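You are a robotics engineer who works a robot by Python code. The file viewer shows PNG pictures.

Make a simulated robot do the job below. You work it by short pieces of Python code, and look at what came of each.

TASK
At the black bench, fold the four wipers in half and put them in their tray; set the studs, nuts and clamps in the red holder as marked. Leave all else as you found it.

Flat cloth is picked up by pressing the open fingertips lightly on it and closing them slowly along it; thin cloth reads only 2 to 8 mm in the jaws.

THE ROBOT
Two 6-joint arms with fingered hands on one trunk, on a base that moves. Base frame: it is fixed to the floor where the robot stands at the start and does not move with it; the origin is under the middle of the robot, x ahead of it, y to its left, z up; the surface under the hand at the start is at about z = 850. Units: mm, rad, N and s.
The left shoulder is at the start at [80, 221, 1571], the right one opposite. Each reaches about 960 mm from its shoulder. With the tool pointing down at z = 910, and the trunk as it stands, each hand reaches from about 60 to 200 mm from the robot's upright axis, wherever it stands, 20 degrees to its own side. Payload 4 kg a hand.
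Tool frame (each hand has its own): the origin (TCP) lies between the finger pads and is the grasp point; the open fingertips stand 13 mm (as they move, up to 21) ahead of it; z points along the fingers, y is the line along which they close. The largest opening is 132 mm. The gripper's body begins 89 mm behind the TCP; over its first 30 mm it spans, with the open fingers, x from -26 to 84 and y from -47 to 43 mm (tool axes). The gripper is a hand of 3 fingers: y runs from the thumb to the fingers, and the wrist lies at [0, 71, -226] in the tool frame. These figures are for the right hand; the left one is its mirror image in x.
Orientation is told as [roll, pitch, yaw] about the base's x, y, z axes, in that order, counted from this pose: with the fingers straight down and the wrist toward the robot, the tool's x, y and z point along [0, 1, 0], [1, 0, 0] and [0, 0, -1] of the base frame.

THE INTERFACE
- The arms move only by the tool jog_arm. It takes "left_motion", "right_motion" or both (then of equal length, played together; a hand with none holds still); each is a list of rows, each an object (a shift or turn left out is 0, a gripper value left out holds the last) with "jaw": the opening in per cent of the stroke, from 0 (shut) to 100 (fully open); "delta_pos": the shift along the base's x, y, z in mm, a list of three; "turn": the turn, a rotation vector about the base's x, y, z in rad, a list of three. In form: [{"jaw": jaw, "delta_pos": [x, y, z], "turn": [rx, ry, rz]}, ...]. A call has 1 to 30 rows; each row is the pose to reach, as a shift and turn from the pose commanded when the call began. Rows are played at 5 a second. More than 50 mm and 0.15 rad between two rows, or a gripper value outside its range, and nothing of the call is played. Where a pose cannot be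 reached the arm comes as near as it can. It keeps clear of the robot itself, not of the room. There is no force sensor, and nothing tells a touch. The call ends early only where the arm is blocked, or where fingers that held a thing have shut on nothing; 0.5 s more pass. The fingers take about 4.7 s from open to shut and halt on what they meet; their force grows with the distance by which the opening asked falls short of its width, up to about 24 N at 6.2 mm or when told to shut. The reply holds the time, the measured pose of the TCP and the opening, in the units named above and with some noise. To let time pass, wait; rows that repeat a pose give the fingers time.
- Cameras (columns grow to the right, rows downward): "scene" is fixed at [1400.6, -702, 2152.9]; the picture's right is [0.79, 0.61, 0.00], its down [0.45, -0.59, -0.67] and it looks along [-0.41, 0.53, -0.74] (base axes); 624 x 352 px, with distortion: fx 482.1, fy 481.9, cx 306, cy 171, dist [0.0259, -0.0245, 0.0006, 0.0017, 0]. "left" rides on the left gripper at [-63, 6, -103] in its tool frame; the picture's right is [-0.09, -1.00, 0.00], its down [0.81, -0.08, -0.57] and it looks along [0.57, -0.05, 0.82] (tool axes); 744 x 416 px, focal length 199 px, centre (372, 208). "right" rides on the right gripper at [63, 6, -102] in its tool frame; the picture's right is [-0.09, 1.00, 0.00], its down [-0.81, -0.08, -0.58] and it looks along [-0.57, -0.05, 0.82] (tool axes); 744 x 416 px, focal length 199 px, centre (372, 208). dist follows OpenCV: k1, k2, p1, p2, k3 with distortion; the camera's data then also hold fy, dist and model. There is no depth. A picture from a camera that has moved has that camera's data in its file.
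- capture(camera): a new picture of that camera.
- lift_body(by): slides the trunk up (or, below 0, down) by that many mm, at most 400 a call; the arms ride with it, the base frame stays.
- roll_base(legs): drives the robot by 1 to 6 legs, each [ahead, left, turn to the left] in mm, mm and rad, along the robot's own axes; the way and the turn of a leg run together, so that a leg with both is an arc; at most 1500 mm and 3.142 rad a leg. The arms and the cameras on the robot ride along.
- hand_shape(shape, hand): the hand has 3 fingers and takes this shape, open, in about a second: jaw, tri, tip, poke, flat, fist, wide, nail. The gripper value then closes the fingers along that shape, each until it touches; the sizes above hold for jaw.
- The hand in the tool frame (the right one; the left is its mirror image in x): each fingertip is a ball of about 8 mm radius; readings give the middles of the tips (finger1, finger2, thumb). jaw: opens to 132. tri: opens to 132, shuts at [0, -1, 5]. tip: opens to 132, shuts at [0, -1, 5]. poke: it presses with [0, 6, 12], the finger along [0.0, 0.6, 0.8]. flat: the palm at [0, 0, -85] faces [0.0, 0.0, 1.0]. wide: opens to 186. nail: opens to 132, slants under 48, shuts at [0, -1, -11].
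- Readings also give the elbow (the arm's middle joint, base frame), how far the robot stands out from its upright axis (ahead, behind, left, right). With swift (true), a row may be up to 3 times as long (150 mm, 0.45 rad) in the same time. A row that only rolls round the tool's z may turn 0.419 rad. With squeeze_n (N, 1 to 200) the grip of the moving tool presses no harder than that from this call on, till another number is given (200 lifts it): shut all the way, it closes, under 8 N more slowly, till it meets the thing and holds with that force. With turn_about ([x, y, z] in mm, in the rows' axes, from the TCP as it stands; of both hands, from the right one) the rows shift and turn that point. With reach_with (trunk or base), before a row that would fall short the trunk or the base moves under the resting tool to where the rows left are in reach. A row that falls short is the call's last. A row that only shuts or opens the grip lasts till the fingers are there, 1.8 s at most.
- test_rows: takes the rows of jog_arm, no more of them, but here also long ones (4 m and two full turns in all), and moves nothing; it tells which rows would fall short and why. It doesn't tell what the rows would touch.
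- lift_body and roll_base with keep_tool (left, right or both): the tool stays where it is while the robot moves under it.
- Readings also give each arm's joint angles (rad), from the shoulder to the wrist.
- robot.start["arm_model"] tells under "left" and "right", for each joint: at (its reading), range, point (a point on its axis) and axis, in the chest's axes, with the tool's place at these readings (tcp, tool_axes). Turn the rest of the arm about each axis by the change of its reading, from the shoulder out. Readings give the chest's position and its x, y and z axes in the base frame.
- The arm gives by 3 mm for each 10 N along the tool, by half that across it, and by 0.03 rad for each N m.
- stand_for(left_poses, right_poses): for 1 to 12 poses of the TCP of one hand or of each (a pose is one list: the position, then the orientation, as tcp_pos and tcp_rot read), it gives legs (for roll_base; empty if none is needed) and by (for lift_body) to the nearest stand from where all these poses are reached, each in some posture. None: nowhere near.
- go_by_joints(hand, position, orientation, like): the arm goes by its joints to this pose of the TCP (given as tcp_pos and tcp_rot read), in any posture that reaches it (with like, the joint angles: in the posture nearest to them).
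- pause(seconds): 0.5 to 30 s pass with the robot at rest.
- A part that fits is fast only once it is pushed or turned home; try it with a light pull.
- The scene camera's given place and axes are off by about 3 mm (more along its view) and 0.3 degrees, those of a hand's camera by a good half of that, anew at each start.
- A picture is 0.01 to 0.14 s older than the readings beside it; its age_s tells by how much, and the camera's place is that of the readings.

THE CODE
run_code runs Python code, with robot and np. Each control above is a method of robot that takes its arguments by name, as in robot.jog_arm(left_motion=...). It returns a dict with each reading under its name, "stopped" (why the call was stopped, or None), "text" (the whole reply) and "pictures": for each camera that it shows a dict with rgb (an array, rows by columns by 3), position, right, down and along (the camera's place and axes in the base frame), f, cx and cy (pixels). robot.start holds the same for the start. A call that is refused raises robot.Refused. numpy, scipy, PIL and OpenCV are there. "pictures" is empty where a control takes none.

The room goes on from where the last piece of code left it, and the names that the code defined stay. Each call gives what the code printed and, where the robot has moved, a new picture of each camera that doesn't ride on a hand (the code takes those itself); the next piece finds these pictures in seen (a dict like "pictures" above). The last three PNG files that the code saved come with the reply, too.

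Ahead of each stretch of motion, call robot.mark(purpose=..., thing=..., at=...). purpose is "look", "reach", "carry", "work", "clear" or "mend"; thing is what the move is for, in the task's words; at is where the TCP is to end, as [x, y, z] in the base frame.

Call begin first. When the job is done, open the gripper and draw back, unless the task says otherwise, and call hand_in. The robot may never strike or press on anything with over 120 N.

Request:
begin()

```text
The code runs in /workdir/runs/start0.
time: 0.0
left_tcp_pos: [586.6, 346.1, 954.3]
left_tcp_rot: [0.002, 0.002, 0.0]
left_opening: 131.9
left_shape: jaw
left_fingertips: [[-11.9, 73.9, 5.3], [12.3, 74.7, 5.0], [-0.5, -75.0, 4.7]]
left_joint angles: [0.213, 0.675, 0.0, 0.651, -0.152, -2.005, -0.229]
left_elbow: [338.0, 277.0, 1302.0]
right_tcp_pos: [578.8, -82.7, 954.2]
right_tcp_rot: [0.007, 0.002, 0.0]
right_opening: 131.9
right_shape: jaw
right_fingertips: [[12.8, 74.0, 5.6], [-11.6, 73.8, 5.7], [-0.1, -75.3, 4.4]]
right_joint angles: [-0.236, 0.651, 0.0, 0.693, 0.173, -2.019, 0.253]
right_elbow: [330.0, -161.0, 1296.0]
trunk travel left (down, up): [-824.0, 16.0]
robot x, y, heading: [-2.0, 1.5, -0.0]
stands out: [720.0, 290.0, 390.0, 310.0]
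chest position: [5.5, 1.2, 1571.1]
chest axes: [[1.0, 0.0, -0.0035], [0.0, 1.0, -0.0007], [0.0035, 0.0007, 1.0]]
at 0 s; pictures: scene
```

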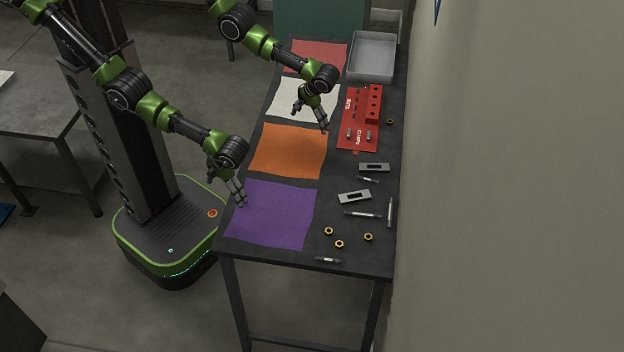

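```python
from PIL import Image
import cv2, json
print(robot.start.keys())
print(robot.start['arm_model'])
P={}
for c in ['scene','left','right']:
    r=robot.capture(camera=c)
    p=r['pictures'][c]; P[c]=p
    print(c,{k:v for k,v in p.items() if k!='rgb'})
Image.fromarray(P['scene']['rgb'][20:300,200:420]).resize((1100,1400),Image.LANCZOS).save('s.png')
Image.fromarray(P['left']['rgb']).resize((1488,832),Image.LANCZOS).save('l.png')
Image.fromarray(P['right']['rgb']).resize((1488,832),Image.LANCZOS).save('r.png')
print([m for m in dir(robot) if not m.startswith('_')])
```

```text
dict_keys(['stopped', 'text', 'time', 'left_tcp_pos', 'left_tcp_rot', 'left_opening', 'left_shape', 'left_fingertips', 'left_joint angles', 'left_elbow', 'right_tcp_pos', 'right_tcp_rot', 'right_opening', 'right_shape', 'right_fingertips', 'right_joint angles', 'right_elbow', 'trunk travel left (down, up)', 'robot x, y, heading', 'stands out', 'chest position', 'chest axes', 'pictures', 'arm_model'])
{'left': {'at': [0.2131, 0.67544, 0.0, 0.65031, -0.15219, -2.00538, -0.22829], 'range': [[-1.8675, 1.8675], [-1.15192, 2.16421], [0.0, 0.0], [0.03491, 2.56563], [-2.86234, 2.86234], [-2.00713, 2.00713], [-3.00197, 3.00197]], 'point': [[74.2, 219.6, 104.2], [74.5, 219.7, 0.6], [143.6, 234.6, -87.0], [333.6, 275.7, -267.4], [428.6, 296.3, -330.5], [649.3, 344.0, -386.1], [604.6, 344.2, -440.0]], 'axis': [[-0.0035, -0.0007, 1.0], [0.2115, -0.9774, 0.0], [0.0, 0.0, 0.0], [0.2115, -0.9774, 0.0], [-0.949, -0.2054, 0.2392], [0.1736, -0.9738, -0.1472], [0.6382, -0.0026, 0.7698]], 'slides': [False, False, False, False, False, False, False], 'tcp': [579.9, 344.7, -612.1], 'tool_axes': [[0.0006, 1.0, 0.0028], [1.0, -0.0006, 0.0059], [0.0059, 0.0028, -1.0]]}, 'right': {'at': [-0.23544, 0.65066, 0.0, 0.69307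, 0.17331, -2.02004, 0.25377], 'range': [[-1.8675, 1.8675], [-1.15192, 2.16421], [0.0, 0.0], [0.03491, 2.56563], [-2.86234, 2.86234], [-2.00713, 2.00713], [-3.00197, 3.00197]], 'point': [[74.2, -222.1, 103.8], [74.5, -222.0, 0.2], [141.1, -206.0, -89.0], [325.7, -161.7, -274.2], [421.3, -138.8, -335.5], [641.8, -85.9, -387.0], [597.1, -85.4, -440.9]], 'axis': [[0.0035, 0.0007, -1.0], [0.2334, -0.9724, 0.0001], [0.0, 0.0, 0.0], [0.2334, -0.9724, 0.0001], [0.9482, 0.2275, -0.2216], [0.1927, -0.9668, -0.168], [-0.6392, 0.0062, -0.769]], 'slides': [False, False, False, False, False, False, False], 'tcp': [572.2, -84.1, -613.0], 'tool_axes': [[0.0003, 1.0, 0.0078], [1.0, -0.0004, 0.0046], [0.0046, 0.0078, -1.0]]}}
scene {'position': array([1400.6, -702. , 2152.9]), 'right': array([0.7908, 0.6121, 0.    ]), 'down': array([ 0.4542, -0.5867, -0.6705]), 'along': array([-0.4104,  0.5302, -0.7419]), 'f': 482.1, 'cx': 306.0, 'cy': 171.0, 'fy': 481.9, 'dist': array([ 0.0259, -0.0245,  0.0006,  0.0017,  0.    ]), 'model': 'radial', 'age_s': 0.038}
left {'position': array([ 592.6,  282.9, 1056.4]), 'right': array([-9.957e-01, -9.280e-02,  4.000e-04]), 'down': array([-0.0756,  0.8137,  0.5763]), 'along': array([-0.0538,  0.5738, -0.8173]), 'f': 198.7, 'cx': 372.0, 'cy': 208.0, 'age_s': 0.054}
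right {'position': array([ 584.6,  -20.6, 1056.5]), 'right': array([ 0.9958, -0.0923, -0.0026]), 'down': array([-0.0743, -0.8182,  0.5701]), 'along': array([-0.0547, -0.5674, -0.8215]), 'f': 198.7, 'cx': 372.0, 'cy': 208.0, 'age_s': 0.018}
['Refused', 'start']
at 0 s; pictures: s.png, l.png, r.png
```

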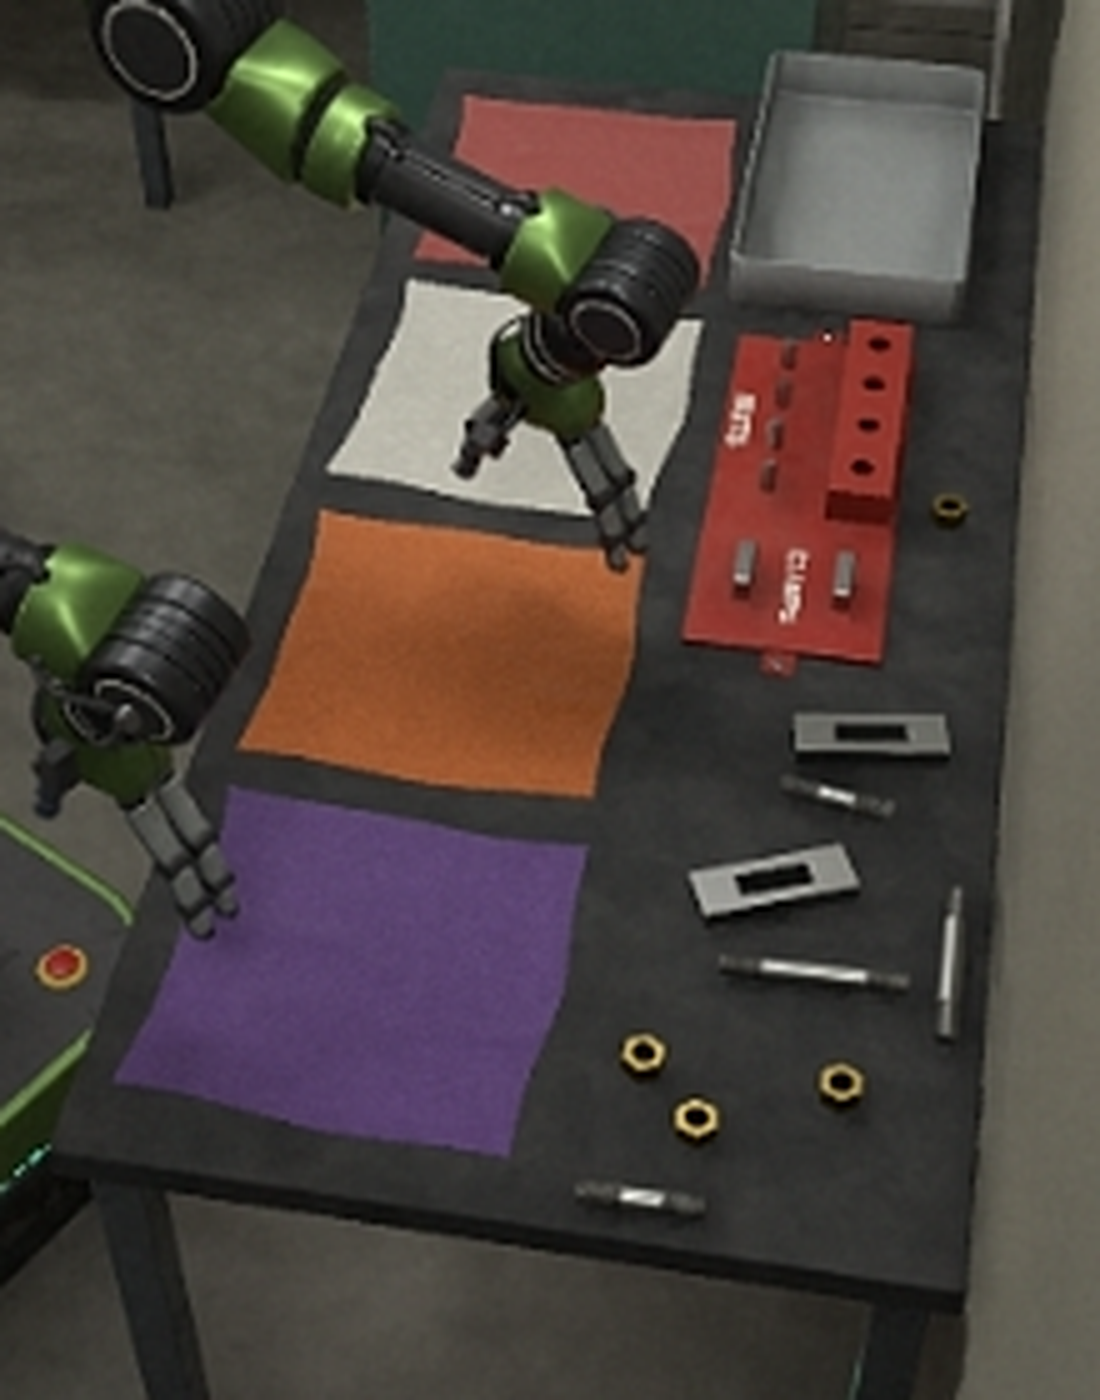

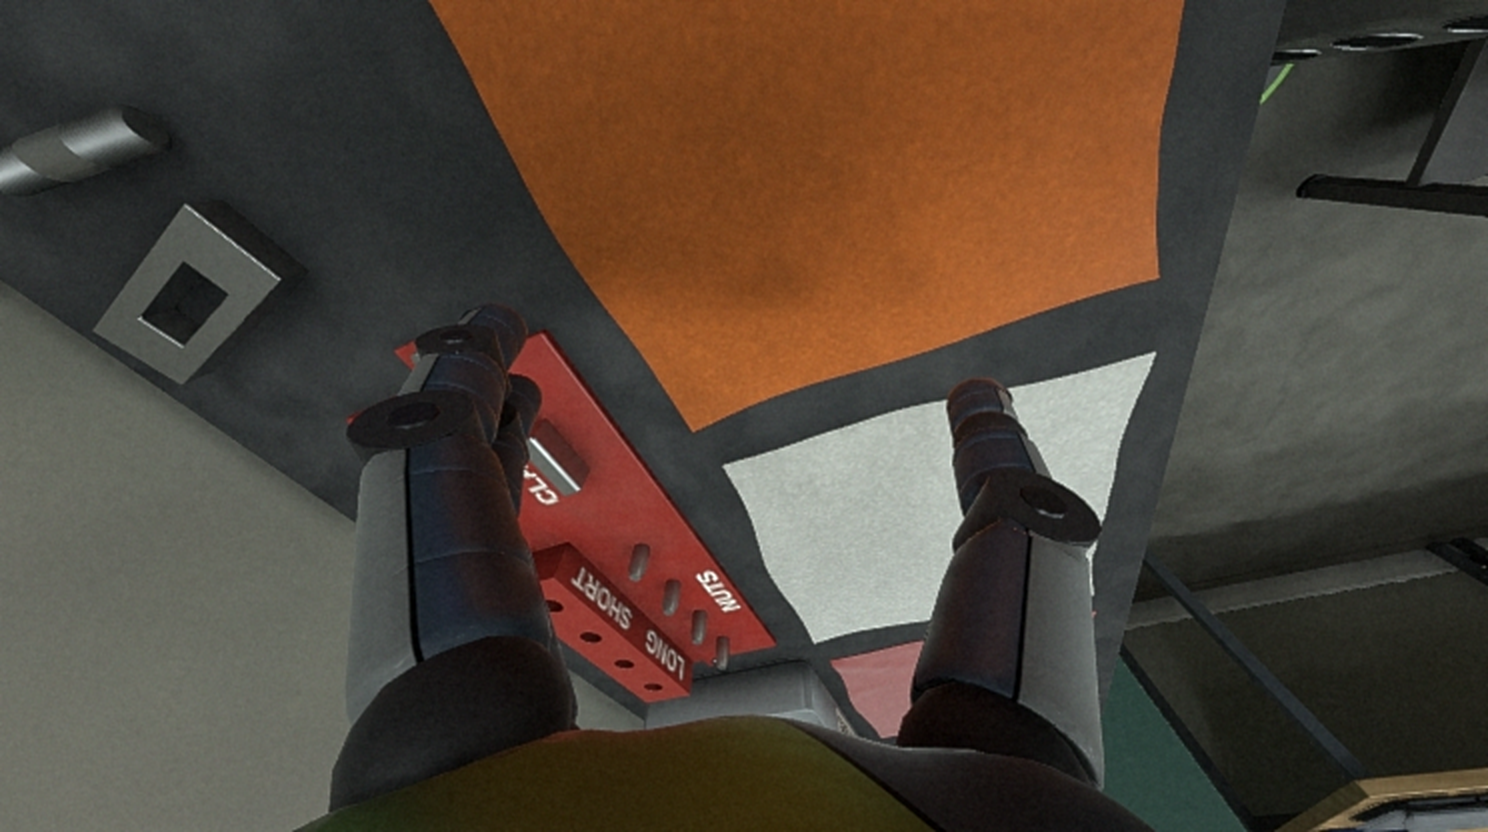

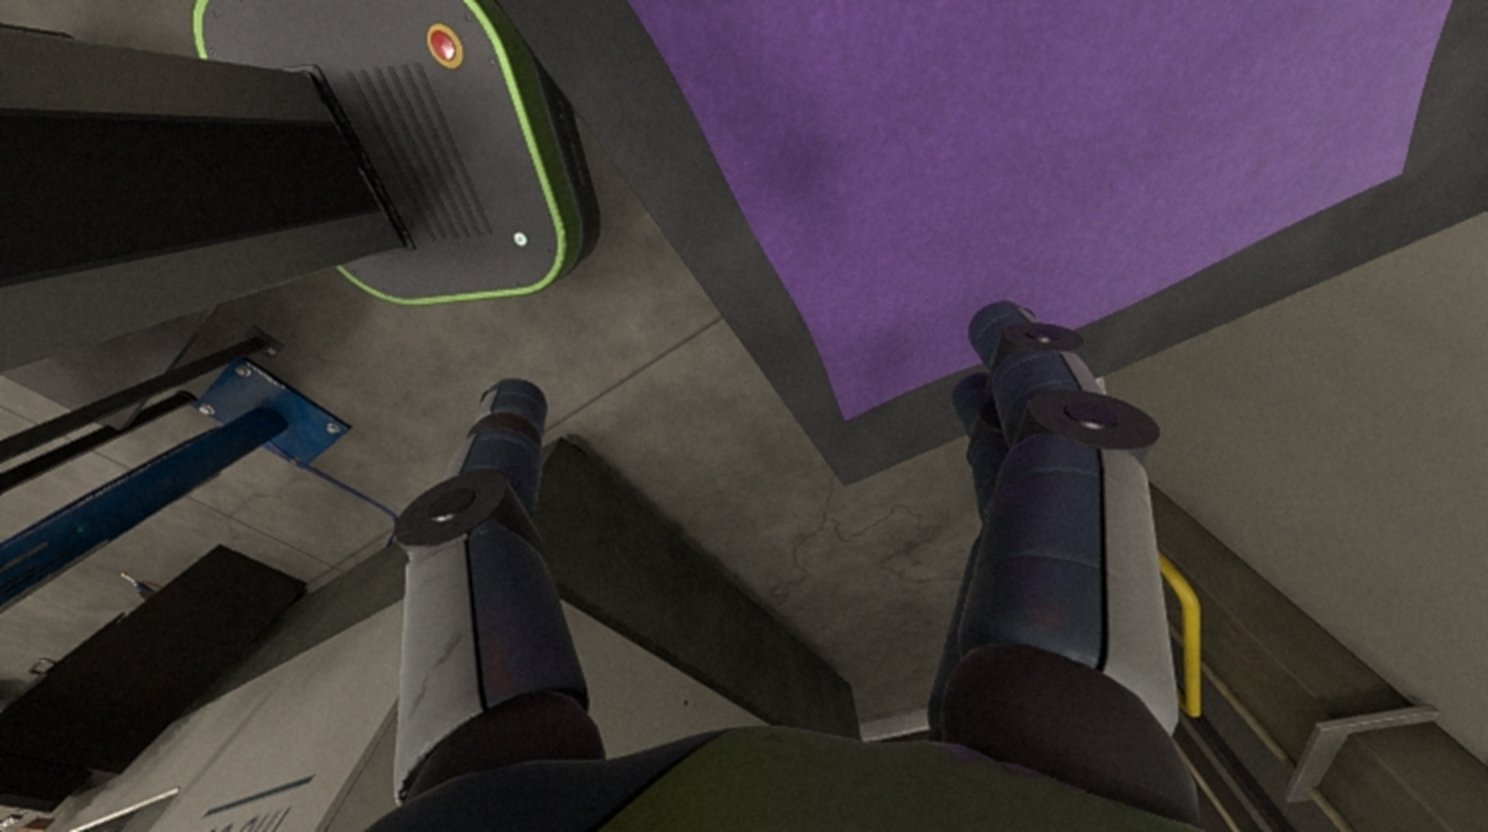

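```python
from scipy.spatial.transform import Rotation as Rot
from PIL import ImageDraw
np.set_printoptions(precision=1,suppress=True,linewidth=160)
def proj(p,X):
    X=np.asarray(X,float); d=X-p['position']
    z=d@p['along']; x=d@p['right']/z; y=d@p['down']/z
    if 'dist' in p:
        k1,k2,p1,p2,k3=p['dist']; r2=x*x+y*y; g=1+k1*r2+k2*r2**2+k3*r2**3
        x,y=x*g+2*p1*x*y+p2*(r2+2*x*x), y*g+p1*(r2+2*y*y)+2*p2*x*y
    u=p['cx']+p['f']*x; v=p['cy']+p.get('fy',p['f'])*y
    u=np.where(z>1,u,-1e4)
    return np.stack([u,v],-1)
def ray(p,uv):
    x=(uv[0]-p['cx'])/p['f']; y=(uv[1]-p['cy'])/p.get('fy',p['f'])
    if 'dist' in p:
        x,y=cv2.undistortPoints(np.array([[[x,y]]],float),np.eye(3),np.array(p['dist'],float))[0,0]
    d=p['along']+x*p['right']+y*p['down']; return d/np.linalg.norm(d)
def hit(p,uv,z=850):
    d=ray(p,uv); return p['position']+d*(z-p['position'][2])/d[2]
def tri(obs):
    A=np.zeros((3,3));b=np.zeros(3)
    for p,uv in obs:
        d=ray(p,uv);M=np.eye(3)-np.outer(d,d);A+=M;b+=M@p['position']
    X=np.linalg.solve(A,b)
    return X,[np.round(proj(p,X)-uv,1) for p,uv in obs]
def stack(c,n=8):
    ps=[robot.capture(camera=c)['pictures'][c] for i in range(n)]
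    p=dict(ps[-1]); p['rgb']=np.mean([q['rgb'].astype(float) for q in ps],0).round().astype(np.uint8)
    for k in ['position','right','down','along']: p[k]=np.mean([q[k] for q in ps],0)
    return p
S0=stack('scene',16); L0=stack('left',6); R0=stack('right',6)
# bench edges
for n,uv in dict(FR=(50,1150),BR=(962,1290),FL=(445,70),BL=(1040,125)).items():
    print(n,hit(S0,(200+uv[0]/5-.4,20+uv[1]/5-.4)))
def f2(uv): return np.array(uv)/2-.25
def f5(uv): return np.array([200+uv[0]/5-.4,20+uv[1]/5-.4])
print(tri([(S0,f5((115,1081))),(R0,f2((847,420)))]))
print(tri([(S0,f5((511,1156))),(R0,f2((1402,175)))]))
print(tri([(S0,f5((321,510))),(L0,f2((1159,278)))]))
print(tri([(S0,f5((326,470))),(L0,f2((1156,351)))]))
print(tri([(S0,f5((703,320))),(L0,f2((815,643)))]))
print(tri([(S0,f5((682,640))),(L0,f2((544,331)))]))
Image.fromarray(S0['rgb']).resize((1872,1056),Image.LANCZOS).save('s.png')
```

```text
FR [ 643.7 -223.9  850. ]
BR [1152.2   44.2  850. ]
FL [ 56.6 894.4 850. ]
BL [ 565.3 1165.9  850. ]
(array([ 637.8, -165. ,  854.7]), [array([-1.4, -0.2]), array([ 2.9, -2.4])])
(array([876.8, -54.9, 850.6]), [array([-1.5,  1.1]), array([10.5, -7.1])])
(array([401. , 317.7, 873.8]), [array([0., 0.]), array([0.2, 0.1])])
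(array([376.1, 352.9, 875.1]), [array([0.1, 0.6]), array([1.9, 1.7])])
(array([470.2, 744.5, 834.2]), [array([-0.2, -0.4]), array([-0.6, -0.6])])
(array([697.1, 386.1, 851. ]), [array([-1.1,  1. ]), array([-1.8,  4.8])])
at 0 s; pictures: s.png
```

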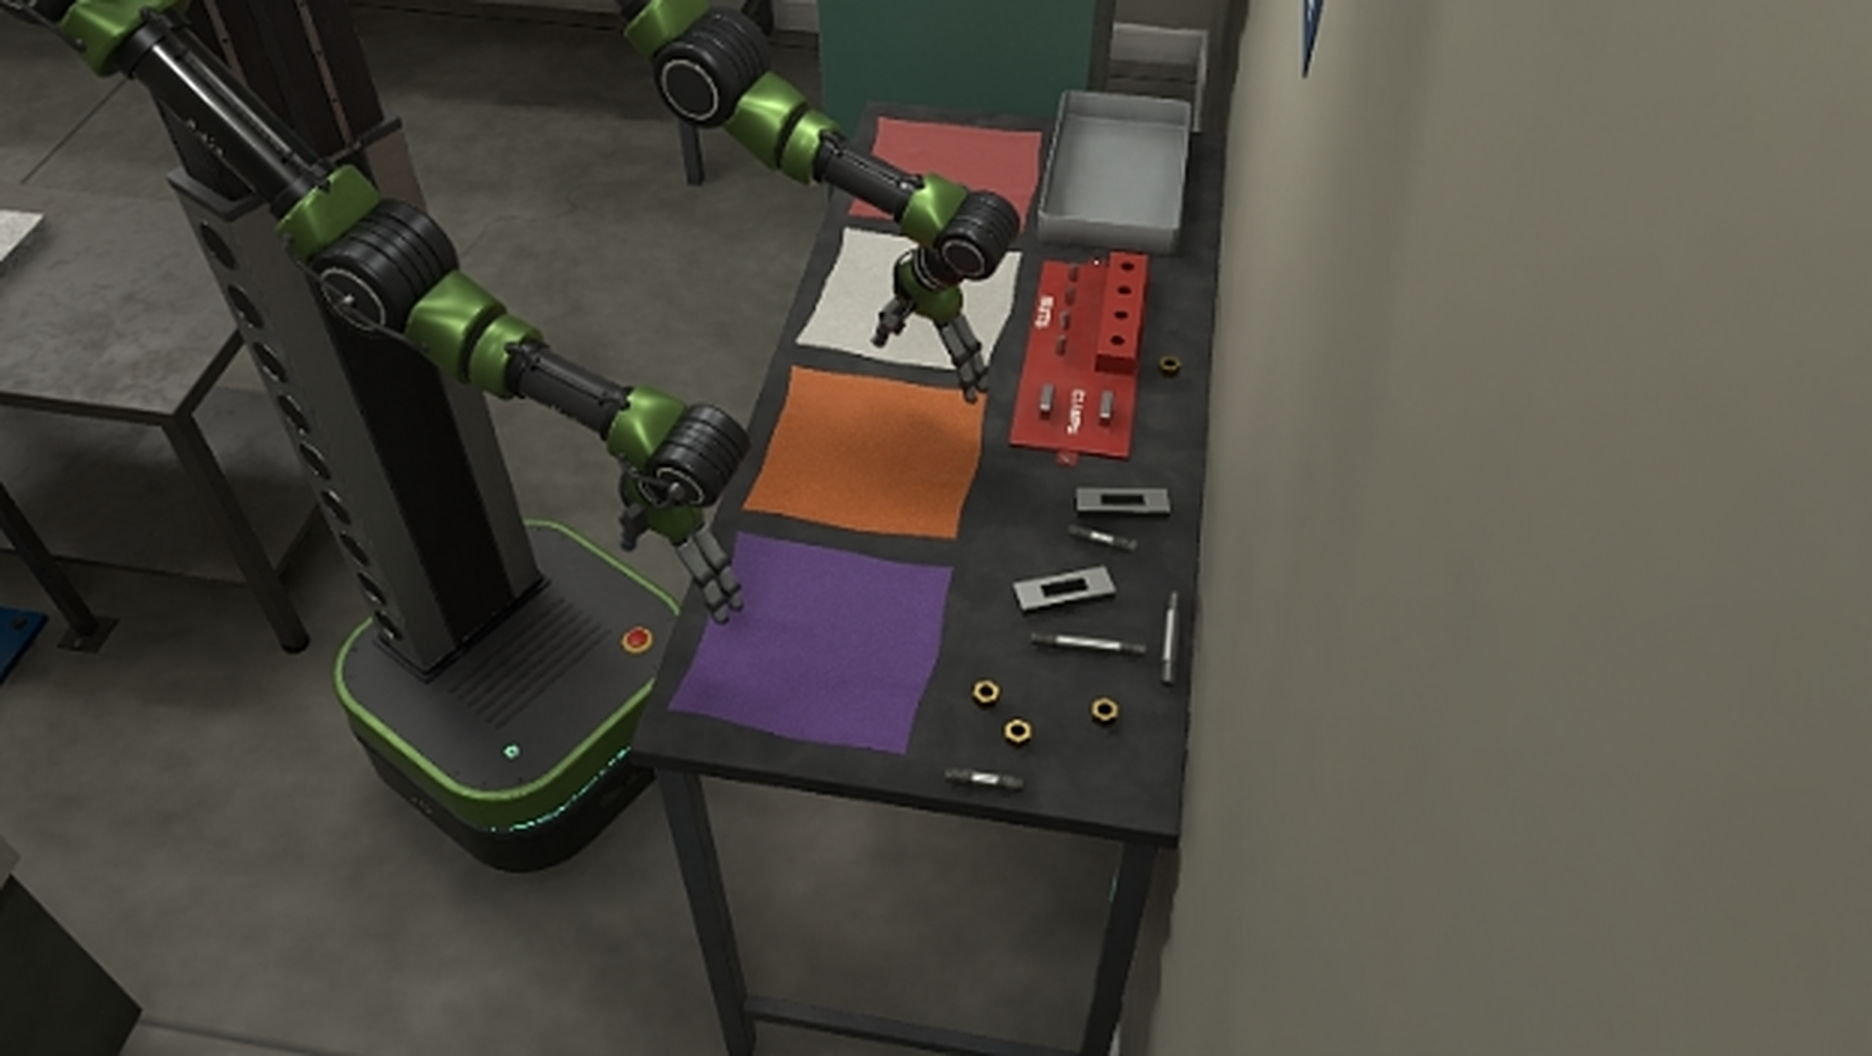

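```python
TH=np.radians(27.8)
U=np.array([np.cos(TH),np.sin(TH),0]);V=np.array([-np.sin(TH),np.cos(TH),0]);Z=np.array([0,0,1.])
BM=np.stack([U,V,Z],1)
def W(b): return BM@np.asarray(b,float)
def B(w): return BM.T@np.asarray(w,float)
def top(p,u0,u1,v0,v1,z=850,s=1.2,grid=50,name=None,marks=(),gain=1.0):
    # picture: up=+u, left=+v
    us=u1-(np.arange(int((u1-u0)*s))+.5)/s; vs=v1-(np.arange(int((v1-v0)*s))+.5)/s
    X=us[:,None,None]*U+vs[None,:,None]*V+z*Z
    m=proj(p,X).astype(np.float32)
    im=cv2.remap(p['rgb'],m[...,0],m[...,1],cv2.INTER_CUBIC)
    if gain!=1: im=(255*(im/255.)**(1/gain)).astype(np.uint8)
    I=Image.fromarray(im); d=ImageDraw.Draw(I,'RGBA')
    if grid:
        for u in np.arange(np.ceil(u0/grid)*grid,u1,grid):
            d.line([(0,(u1-u)*s),(I.width,(u1-u)*s)],fill=(0,255,255,60)); d.text((2,(u1-u)*s),'%d'%u,fill=(255,255,0,255))
        for v in np.arange(np.ceil(v0/grid)*grid,v1,grid):
            d.line([((v1-v)*s,0),((v1-v)*s,I.height)],fill=(0,255,255,60)); d.text(((v1-v)*s+2,2),'%d'%v,fill=(255,255,0,255))
    for mk in marks:
        x,y=(v1-mk[1])*s,(u1-mk[0])*s
        d.line([(x-6,y),(x+6,y)],fill=(0,255,0,255));d.line([(x,y-6),(x,y+6)],fill=(0,255,0,255))
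    if name: I.save(name)
    return I
top(S0,430,1080,-540,800,name='a.png',s=1.3)
top(L0,430,1080,-300,800,name='b.png',s=1.3)
top(R0,430,1080,-540,0,name='c.png',s=1.3)
```

```text
at 0 s; pictures: a.png, b.png, c.png
```

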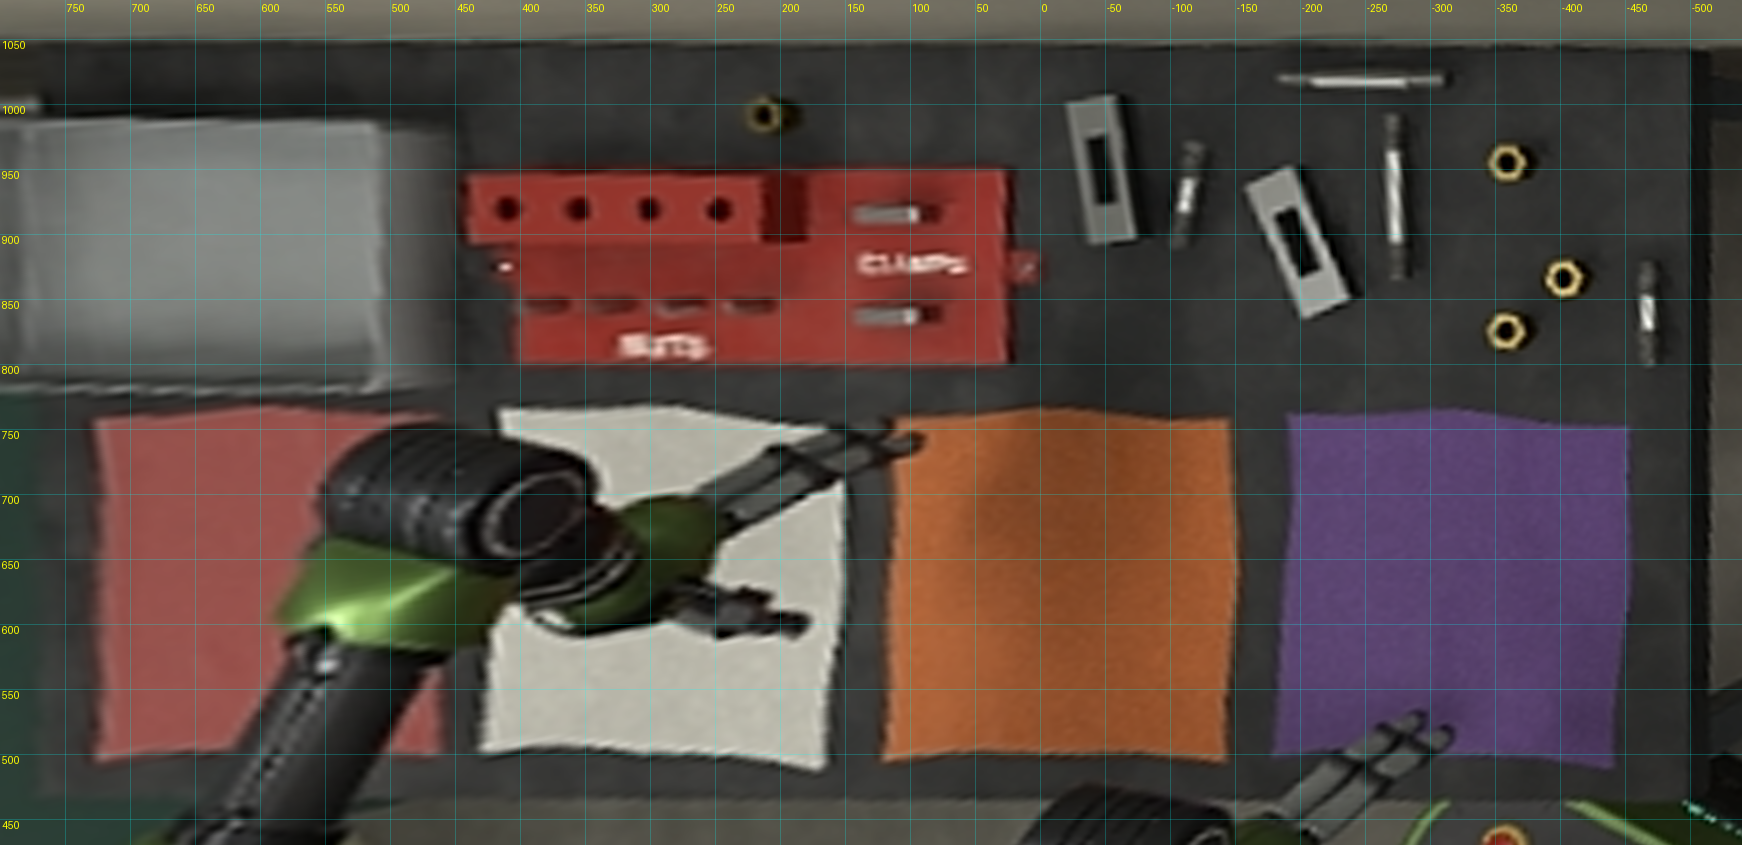

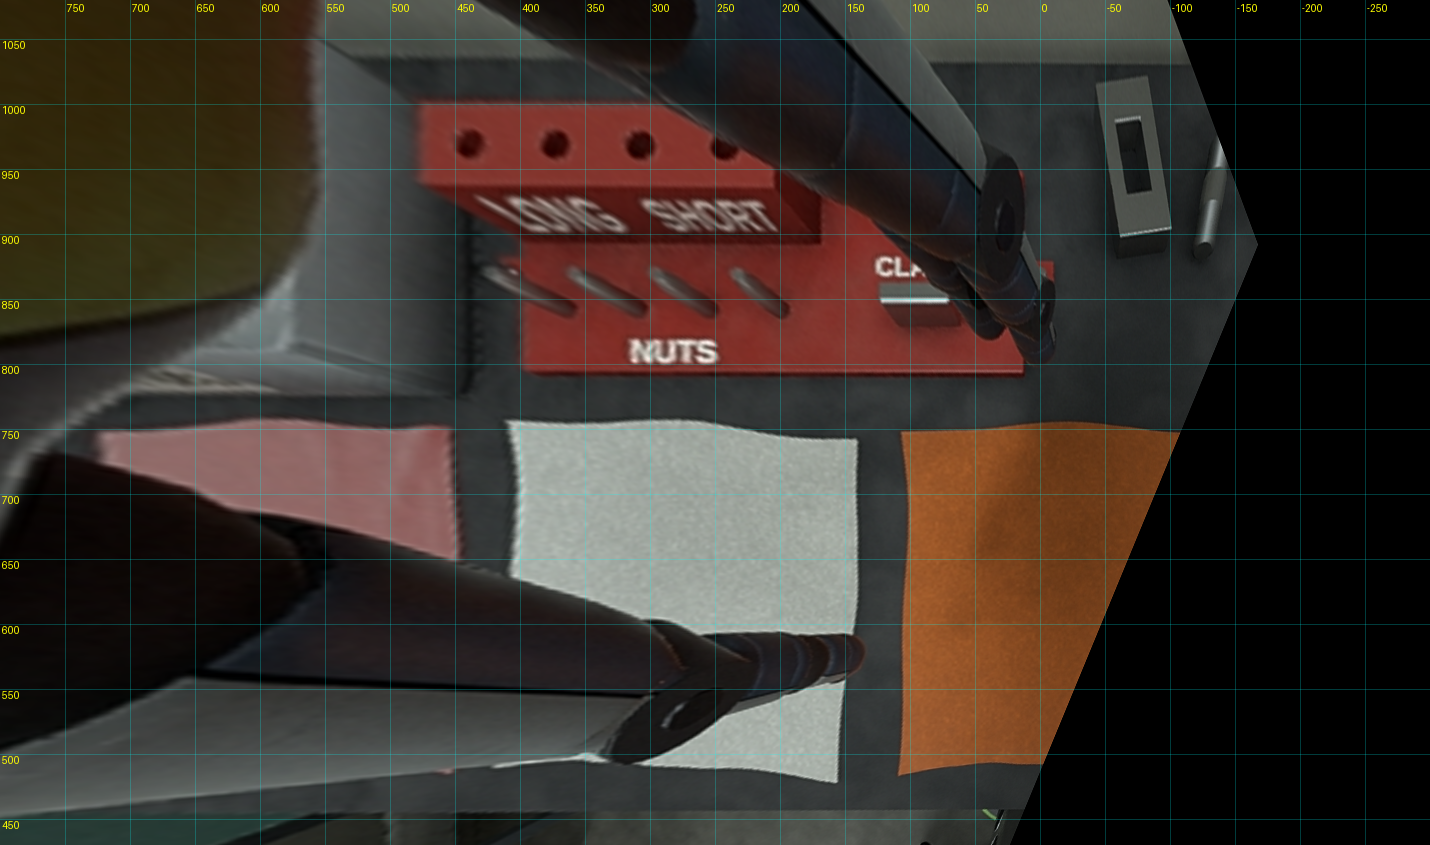

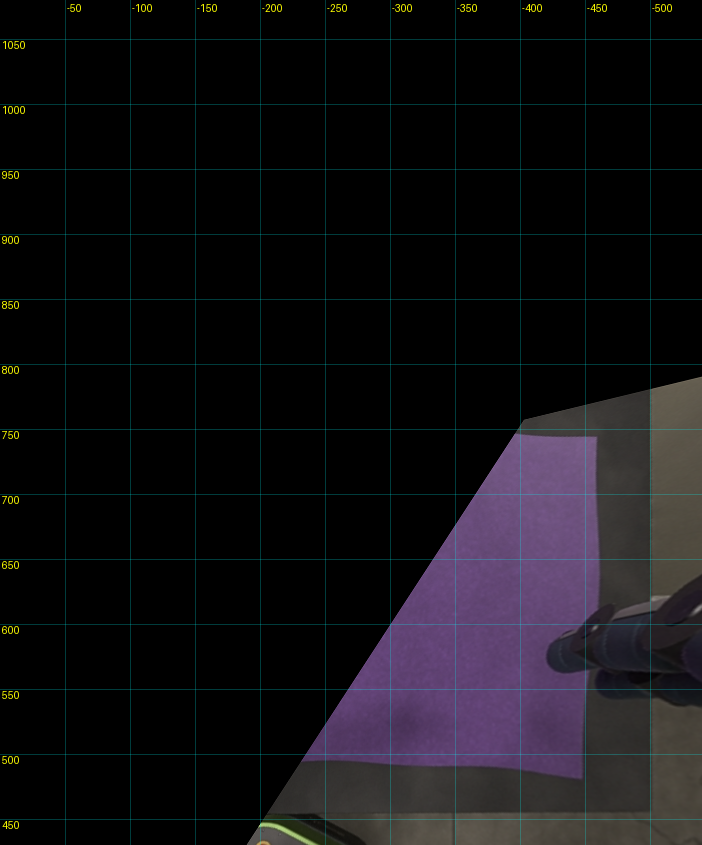

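```python
from scipy.optimize import least_squares
AM=robot.start['arm_model']
R0T=np.array([[0,1,0],[1,0,0],[0,0,-1.]]).T
def rpy2R(r): return Rot.from_euler('xyz',r).as_matrix()@R0T
def R2rpy(R): return Rot.from_matrix(R@R0T.T).as_euler('xyz')
def rodr(a,t):
    K=np.array([[0,-a[2],a[1]],[a[2],0,-a[0]],[-a[1],a[0],0]]); return np.eye(3)+np.sin(t)*K+(1-np.cos(t))*K@K
JI=[0,1,3,4,5,6]
MD={}
for h in AM:
    m=AM[h]; ax=np.array(m['axis'])[JI]; ax/=np.linalg.norm(ax,axis=1)[:,None]
    Rt=np.array(m['tool_axes']).T; u_,s_,vt=np.linalg.svd(Rt)
    MD[h]=dict(at=np.array(m['at'])[JI],rg=np.array(m['range'])[JI],pt=np.array(m['point'])[JI],ax=ax,tcp=np.array(m['tcp']),R=u_@vt)
def fk(h,q,full=False):
    m=MD[h];R=np.eye(3);t=np.zeros(3);ps=[];axs=[]
    for i in range(6):
        ps.append(R@m['pt'][i]+t);axs.append(R@m['ax'][i])
        Ri=rodr(m['ax'][i],q[i]-m['at'][i]); t=t+R@(m['pt'][i]-Ri@m['pt'][i]);R=R@Ri
    p=R@m['tcp']+t
    return (p,R@m['R'],np.array(ps),np.array(axs)) if full else (p,R@m['R'])
def ik(h,p,R,q0,it=40,lim=True):
    q=np.array(q0,float);m=MD[h]
    for k in range(it):
        p1,R1,ps,axs=fk(h,q,True)
        e=np.r_[(p-p1)/300,Rot.from_matrix(R@R1.T).as_rotvec()]
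        if np.linalg.norm(e)<1e-4: break
        J=np.r_[np.cross(axs,p1-ps).T/300,axs.T]
        dq=J.T@np.linalg.solve(J@J.T+1e-4*np.eye(6),e); n=np.abs(dq).max()
        q+=dq*min(1,.4/n)
        if lim: q=np.clip(q,m['rg'][:,0],m['rg'][:,1])
    return q,np.linalg.norm(e)
def margin(h,q): m=MD[h]; return np.minimum(q-m['rg'][:,0],m['rg'][:,1]-q)
def ik_all(h,p,R):
    # analytic seeds, chest frame
    m=MD[h]; w=p+R@(m['R'].T@(m['pt'][4]-m['tcp'])); s=m['pt'][1]; d=w-s
    L1=np.linalg.norm(m['pt'][2]-s);L2=np.linalg.norm(m['pt'][4]-m['pt'][2])
    D=np.linalg.norm(d)
    if D>L1+L2-1: return []
    out=[]
    q=m['at'].copy()
    for k in range(40):
        p1,R1,ps,axs=fk(h,q,True); e=w-ps[4]
        if np.linalg.norm(e)<.05:break
        J=np.cross(axs[:3],ps[4]-ps[:3]).T; dq=J.T@np.linalg.solve(J@J.T+10*np.eye(3),e); q[:3]+=dq*min(1,.4/np.abs(dq).max()); q[2]=max(q[2],.02)
    p1,R1,ps,axs=fk(h,np.r_[q[:3],0,0,0],True)
    a=axs[3];b=axs[4];c=np.cross(a,b);F=np.stack([a,b,c],1)
    sg=np.sign(axs[5]@a)
    M=F.T@(R@R1.T)@F
    e=Rot.from_matrix(M).as_euler('XYX')
    for ee in (e,np.array([e[0]+np.pi,-e[1],e[2]+np.pi])):
        ee=(ee+np.pi)%(2*np.pi)-np.pi
        qq,er=ik(h,p,R,np.r_[q[:3],ee[0],ee[1],sg*ee[2]],it=6,lim=False)
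        if er<2e-3 and margin(h,qq).min()>0: out.append(qq)
    return out
import warnings; warnings.filterwarnings('ignore')
print(R2rpy(MD['left']['R']))
for h in MD:
    m=MD[h]; print(m['R'].T@(m['pt'][4]-m['tcp']), m['R'].T@m['ax'][5]*100, m['R'].T@(m['pt'][5]-m['tcp']))
for yaw in [0,45,90,135,180,-135,-90,-45]:
    print('right yaw',yaw)
    for cz in [1585,1500,1400,1300]:
        s=''
        for y in [-100,-220,-400]:
            xs=[x for x in range(200,900,20) if ik_all('right',np.array([x,y,863.-cz]),rpy2R([0,0,np.radians(yaw)]))]
            s+='  y%d: %s'%(y,(xs[0],xs[-1],len(xs)==(xs[-1]-xs[0])//20+1) if xs else None)
        print('   ',cz,s)
```

```text
[ 0. -0. -0.]
[  -0.    70.7 -225.6] [ -0.   64.3 -76.6] [  -0.    25.7 -172. ]
[  -0.    70.6 -225.7] [ -0.  -64.3  76.6] [   0.1   25.7 -172. ]
right yaw 0
    1585   y-100: (200, 500, True)  y-220: (200, 520, False)  y-400: (200, 480, True)
    1500   y-100: (560, 580, True)  y-220: (580, 580, True)  y-400: (540, 560, True)
    1400   y-100: (640, 640, True)  y-220: None  y-400: None
    1300   y-100: None  y-220: None  y-400: None
right yaw 45
    1585   y-100: (200, 500, False)  y-220: (200, 540, True)  y-400: (200, 520, True)
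    1500   y-100: (540, 580, True)  y-220: (520, 600, True)  y-400: (200, 600, True)
    1400   y-100: None  y-220: (660, 660, True)  y-400: (200, 660, False)
    1300   y-100: None  y-220: None  y-400: (680, 700, True)
right yaw 90
    1585   y-100: (200, 540, True)  y-220: (200, 580, True)  y-400: (200, 580, True)
    1500   y-100: (300, 620, True)  y-220: (200, 660, True)  y-400: (200, 640, True)
    1400   y-100: (520, 680, True)  y-220: (220, 700, True)  y-400: (200, 700, True)
    1300   y-100: (640, 720, True)  y-220: (580, 740, True)  y-400: (240, 740, True)
right yaw 135
    1585   y-100: (200, 600, True)  y-220: (200, 640, True)  y-400: (200, 620, False)
    1500   y-100: (200, 680, True)  y-220: (200, 700, True)  y-400: (200, 700, False)
    1400   y-100: (200, 740, True)  y-220: (200, 760, True)  y-400: (200, 760, False)
    1300   y-100: (320, 780, True)  y-220: (300, 800, True)  y-400: (320, 800, True)
right yaw 180
    1585   y-100: (200, 640, True)  y-220: None  y-400: (200, 620, True)
    1500   y-100: (200, 720, True)  y-220: None  y-400: (200, 700, True)
    1400   y-100: (200, 780, True)  y-220: None  y-400: (200, 760, True)
    1300   y-100: (280, 820, True)  y-220: None  y-400: (200, 800, True)
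right yaw -135
    1585   y-100: (220, 640, True)  y-220: (200, 640, True)  y-400: (200, 580, True)
    1500   y-100: (220, 700, True)  y-220: (200, 700, True)  y-400: (200, 660, True)
    1400   y-100: (220, 760, True)  y-220: (200, 760, True)  y-400: (240, 720, True)
    1300   y-100: (300, 800, True)  y-220: (300, 800, True)  y-400: (380, 760, True)
right yaw -90
    1585   y-100: (200, 580, True)  y-220: (200, 580, True)  y-400: (200, 520, True)
    1500   y-100: (200, 660, True)  y-220: (200, 660, True)  y-400: (380, 600, True)
    1400   y-100: (200, 720, True)  y-220: (200, 700, True)  y-400: (540, 660, True)
    1300   y-100: (260, 760, True)  y-220: (580, 740, True)  y-400: (660, 700, True)
right yaw -45
    1585   y-100: (200, 540, True)  y-220: (200, 540, True)  y-400: (340, 480, True)
    1500   y-100: (200, 600, True)  y-220: (520, 600, True)  y-400: (540, 560, True)
    1400   y-100: (200, 660, False)  y-220: (660, 660, True)  y-400: None
    1300   y-100: (700, 700, True)  y-220: None  y-400: None
at 0 s; pictures: none, as the robot has not moved
```

```python
top(S0,-900,1200,-900,2200,z=0,s=.5,grid=200,name='a.png',gain=1.5)
top(L0,-900,1200,-900,2200,z=0,s=.5,grid=200,name='b.png',gain=1.6)
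top(R0,-900,1200,-900,2200,z=0,s=.5,grid=200,name='c.png',gain=1.6)
def f3(uv): return np.array(uv)/3-1/3
print('estop',tri([(S0,f3((636,639))),(R0,f2((444,45)))]))
print('led',tri([(S0,f3((511,751))),(R0,f2((520,239)))]))
print('col',tri([(S0,f3((428,680))),(R0,f2((411,247)))]))
print('col',tri([(S0,f3((548,580))),(R0,f2((316,68)))]))
```

```text
estop (array([177.1, 130.3, 300.3]), [array([-1. , -0.4]), array([ 1.5, -1. ])])
led (array([ 168.3, -127.4,  282.5]), [array([-0.7, -0.5]), array([ 1. , -0.5])])
col (array([ -25.3, -121.5,  295.8]), [array([-0.5, -0.7]), array([ 1.2, -0.2])])
col (array([ -0.3, 116.8, 328.8]), [array([-0.2, -0.3]), array([0.6, 0. ])])
at 0 s; pictures: a.png, b.png, c.png
```

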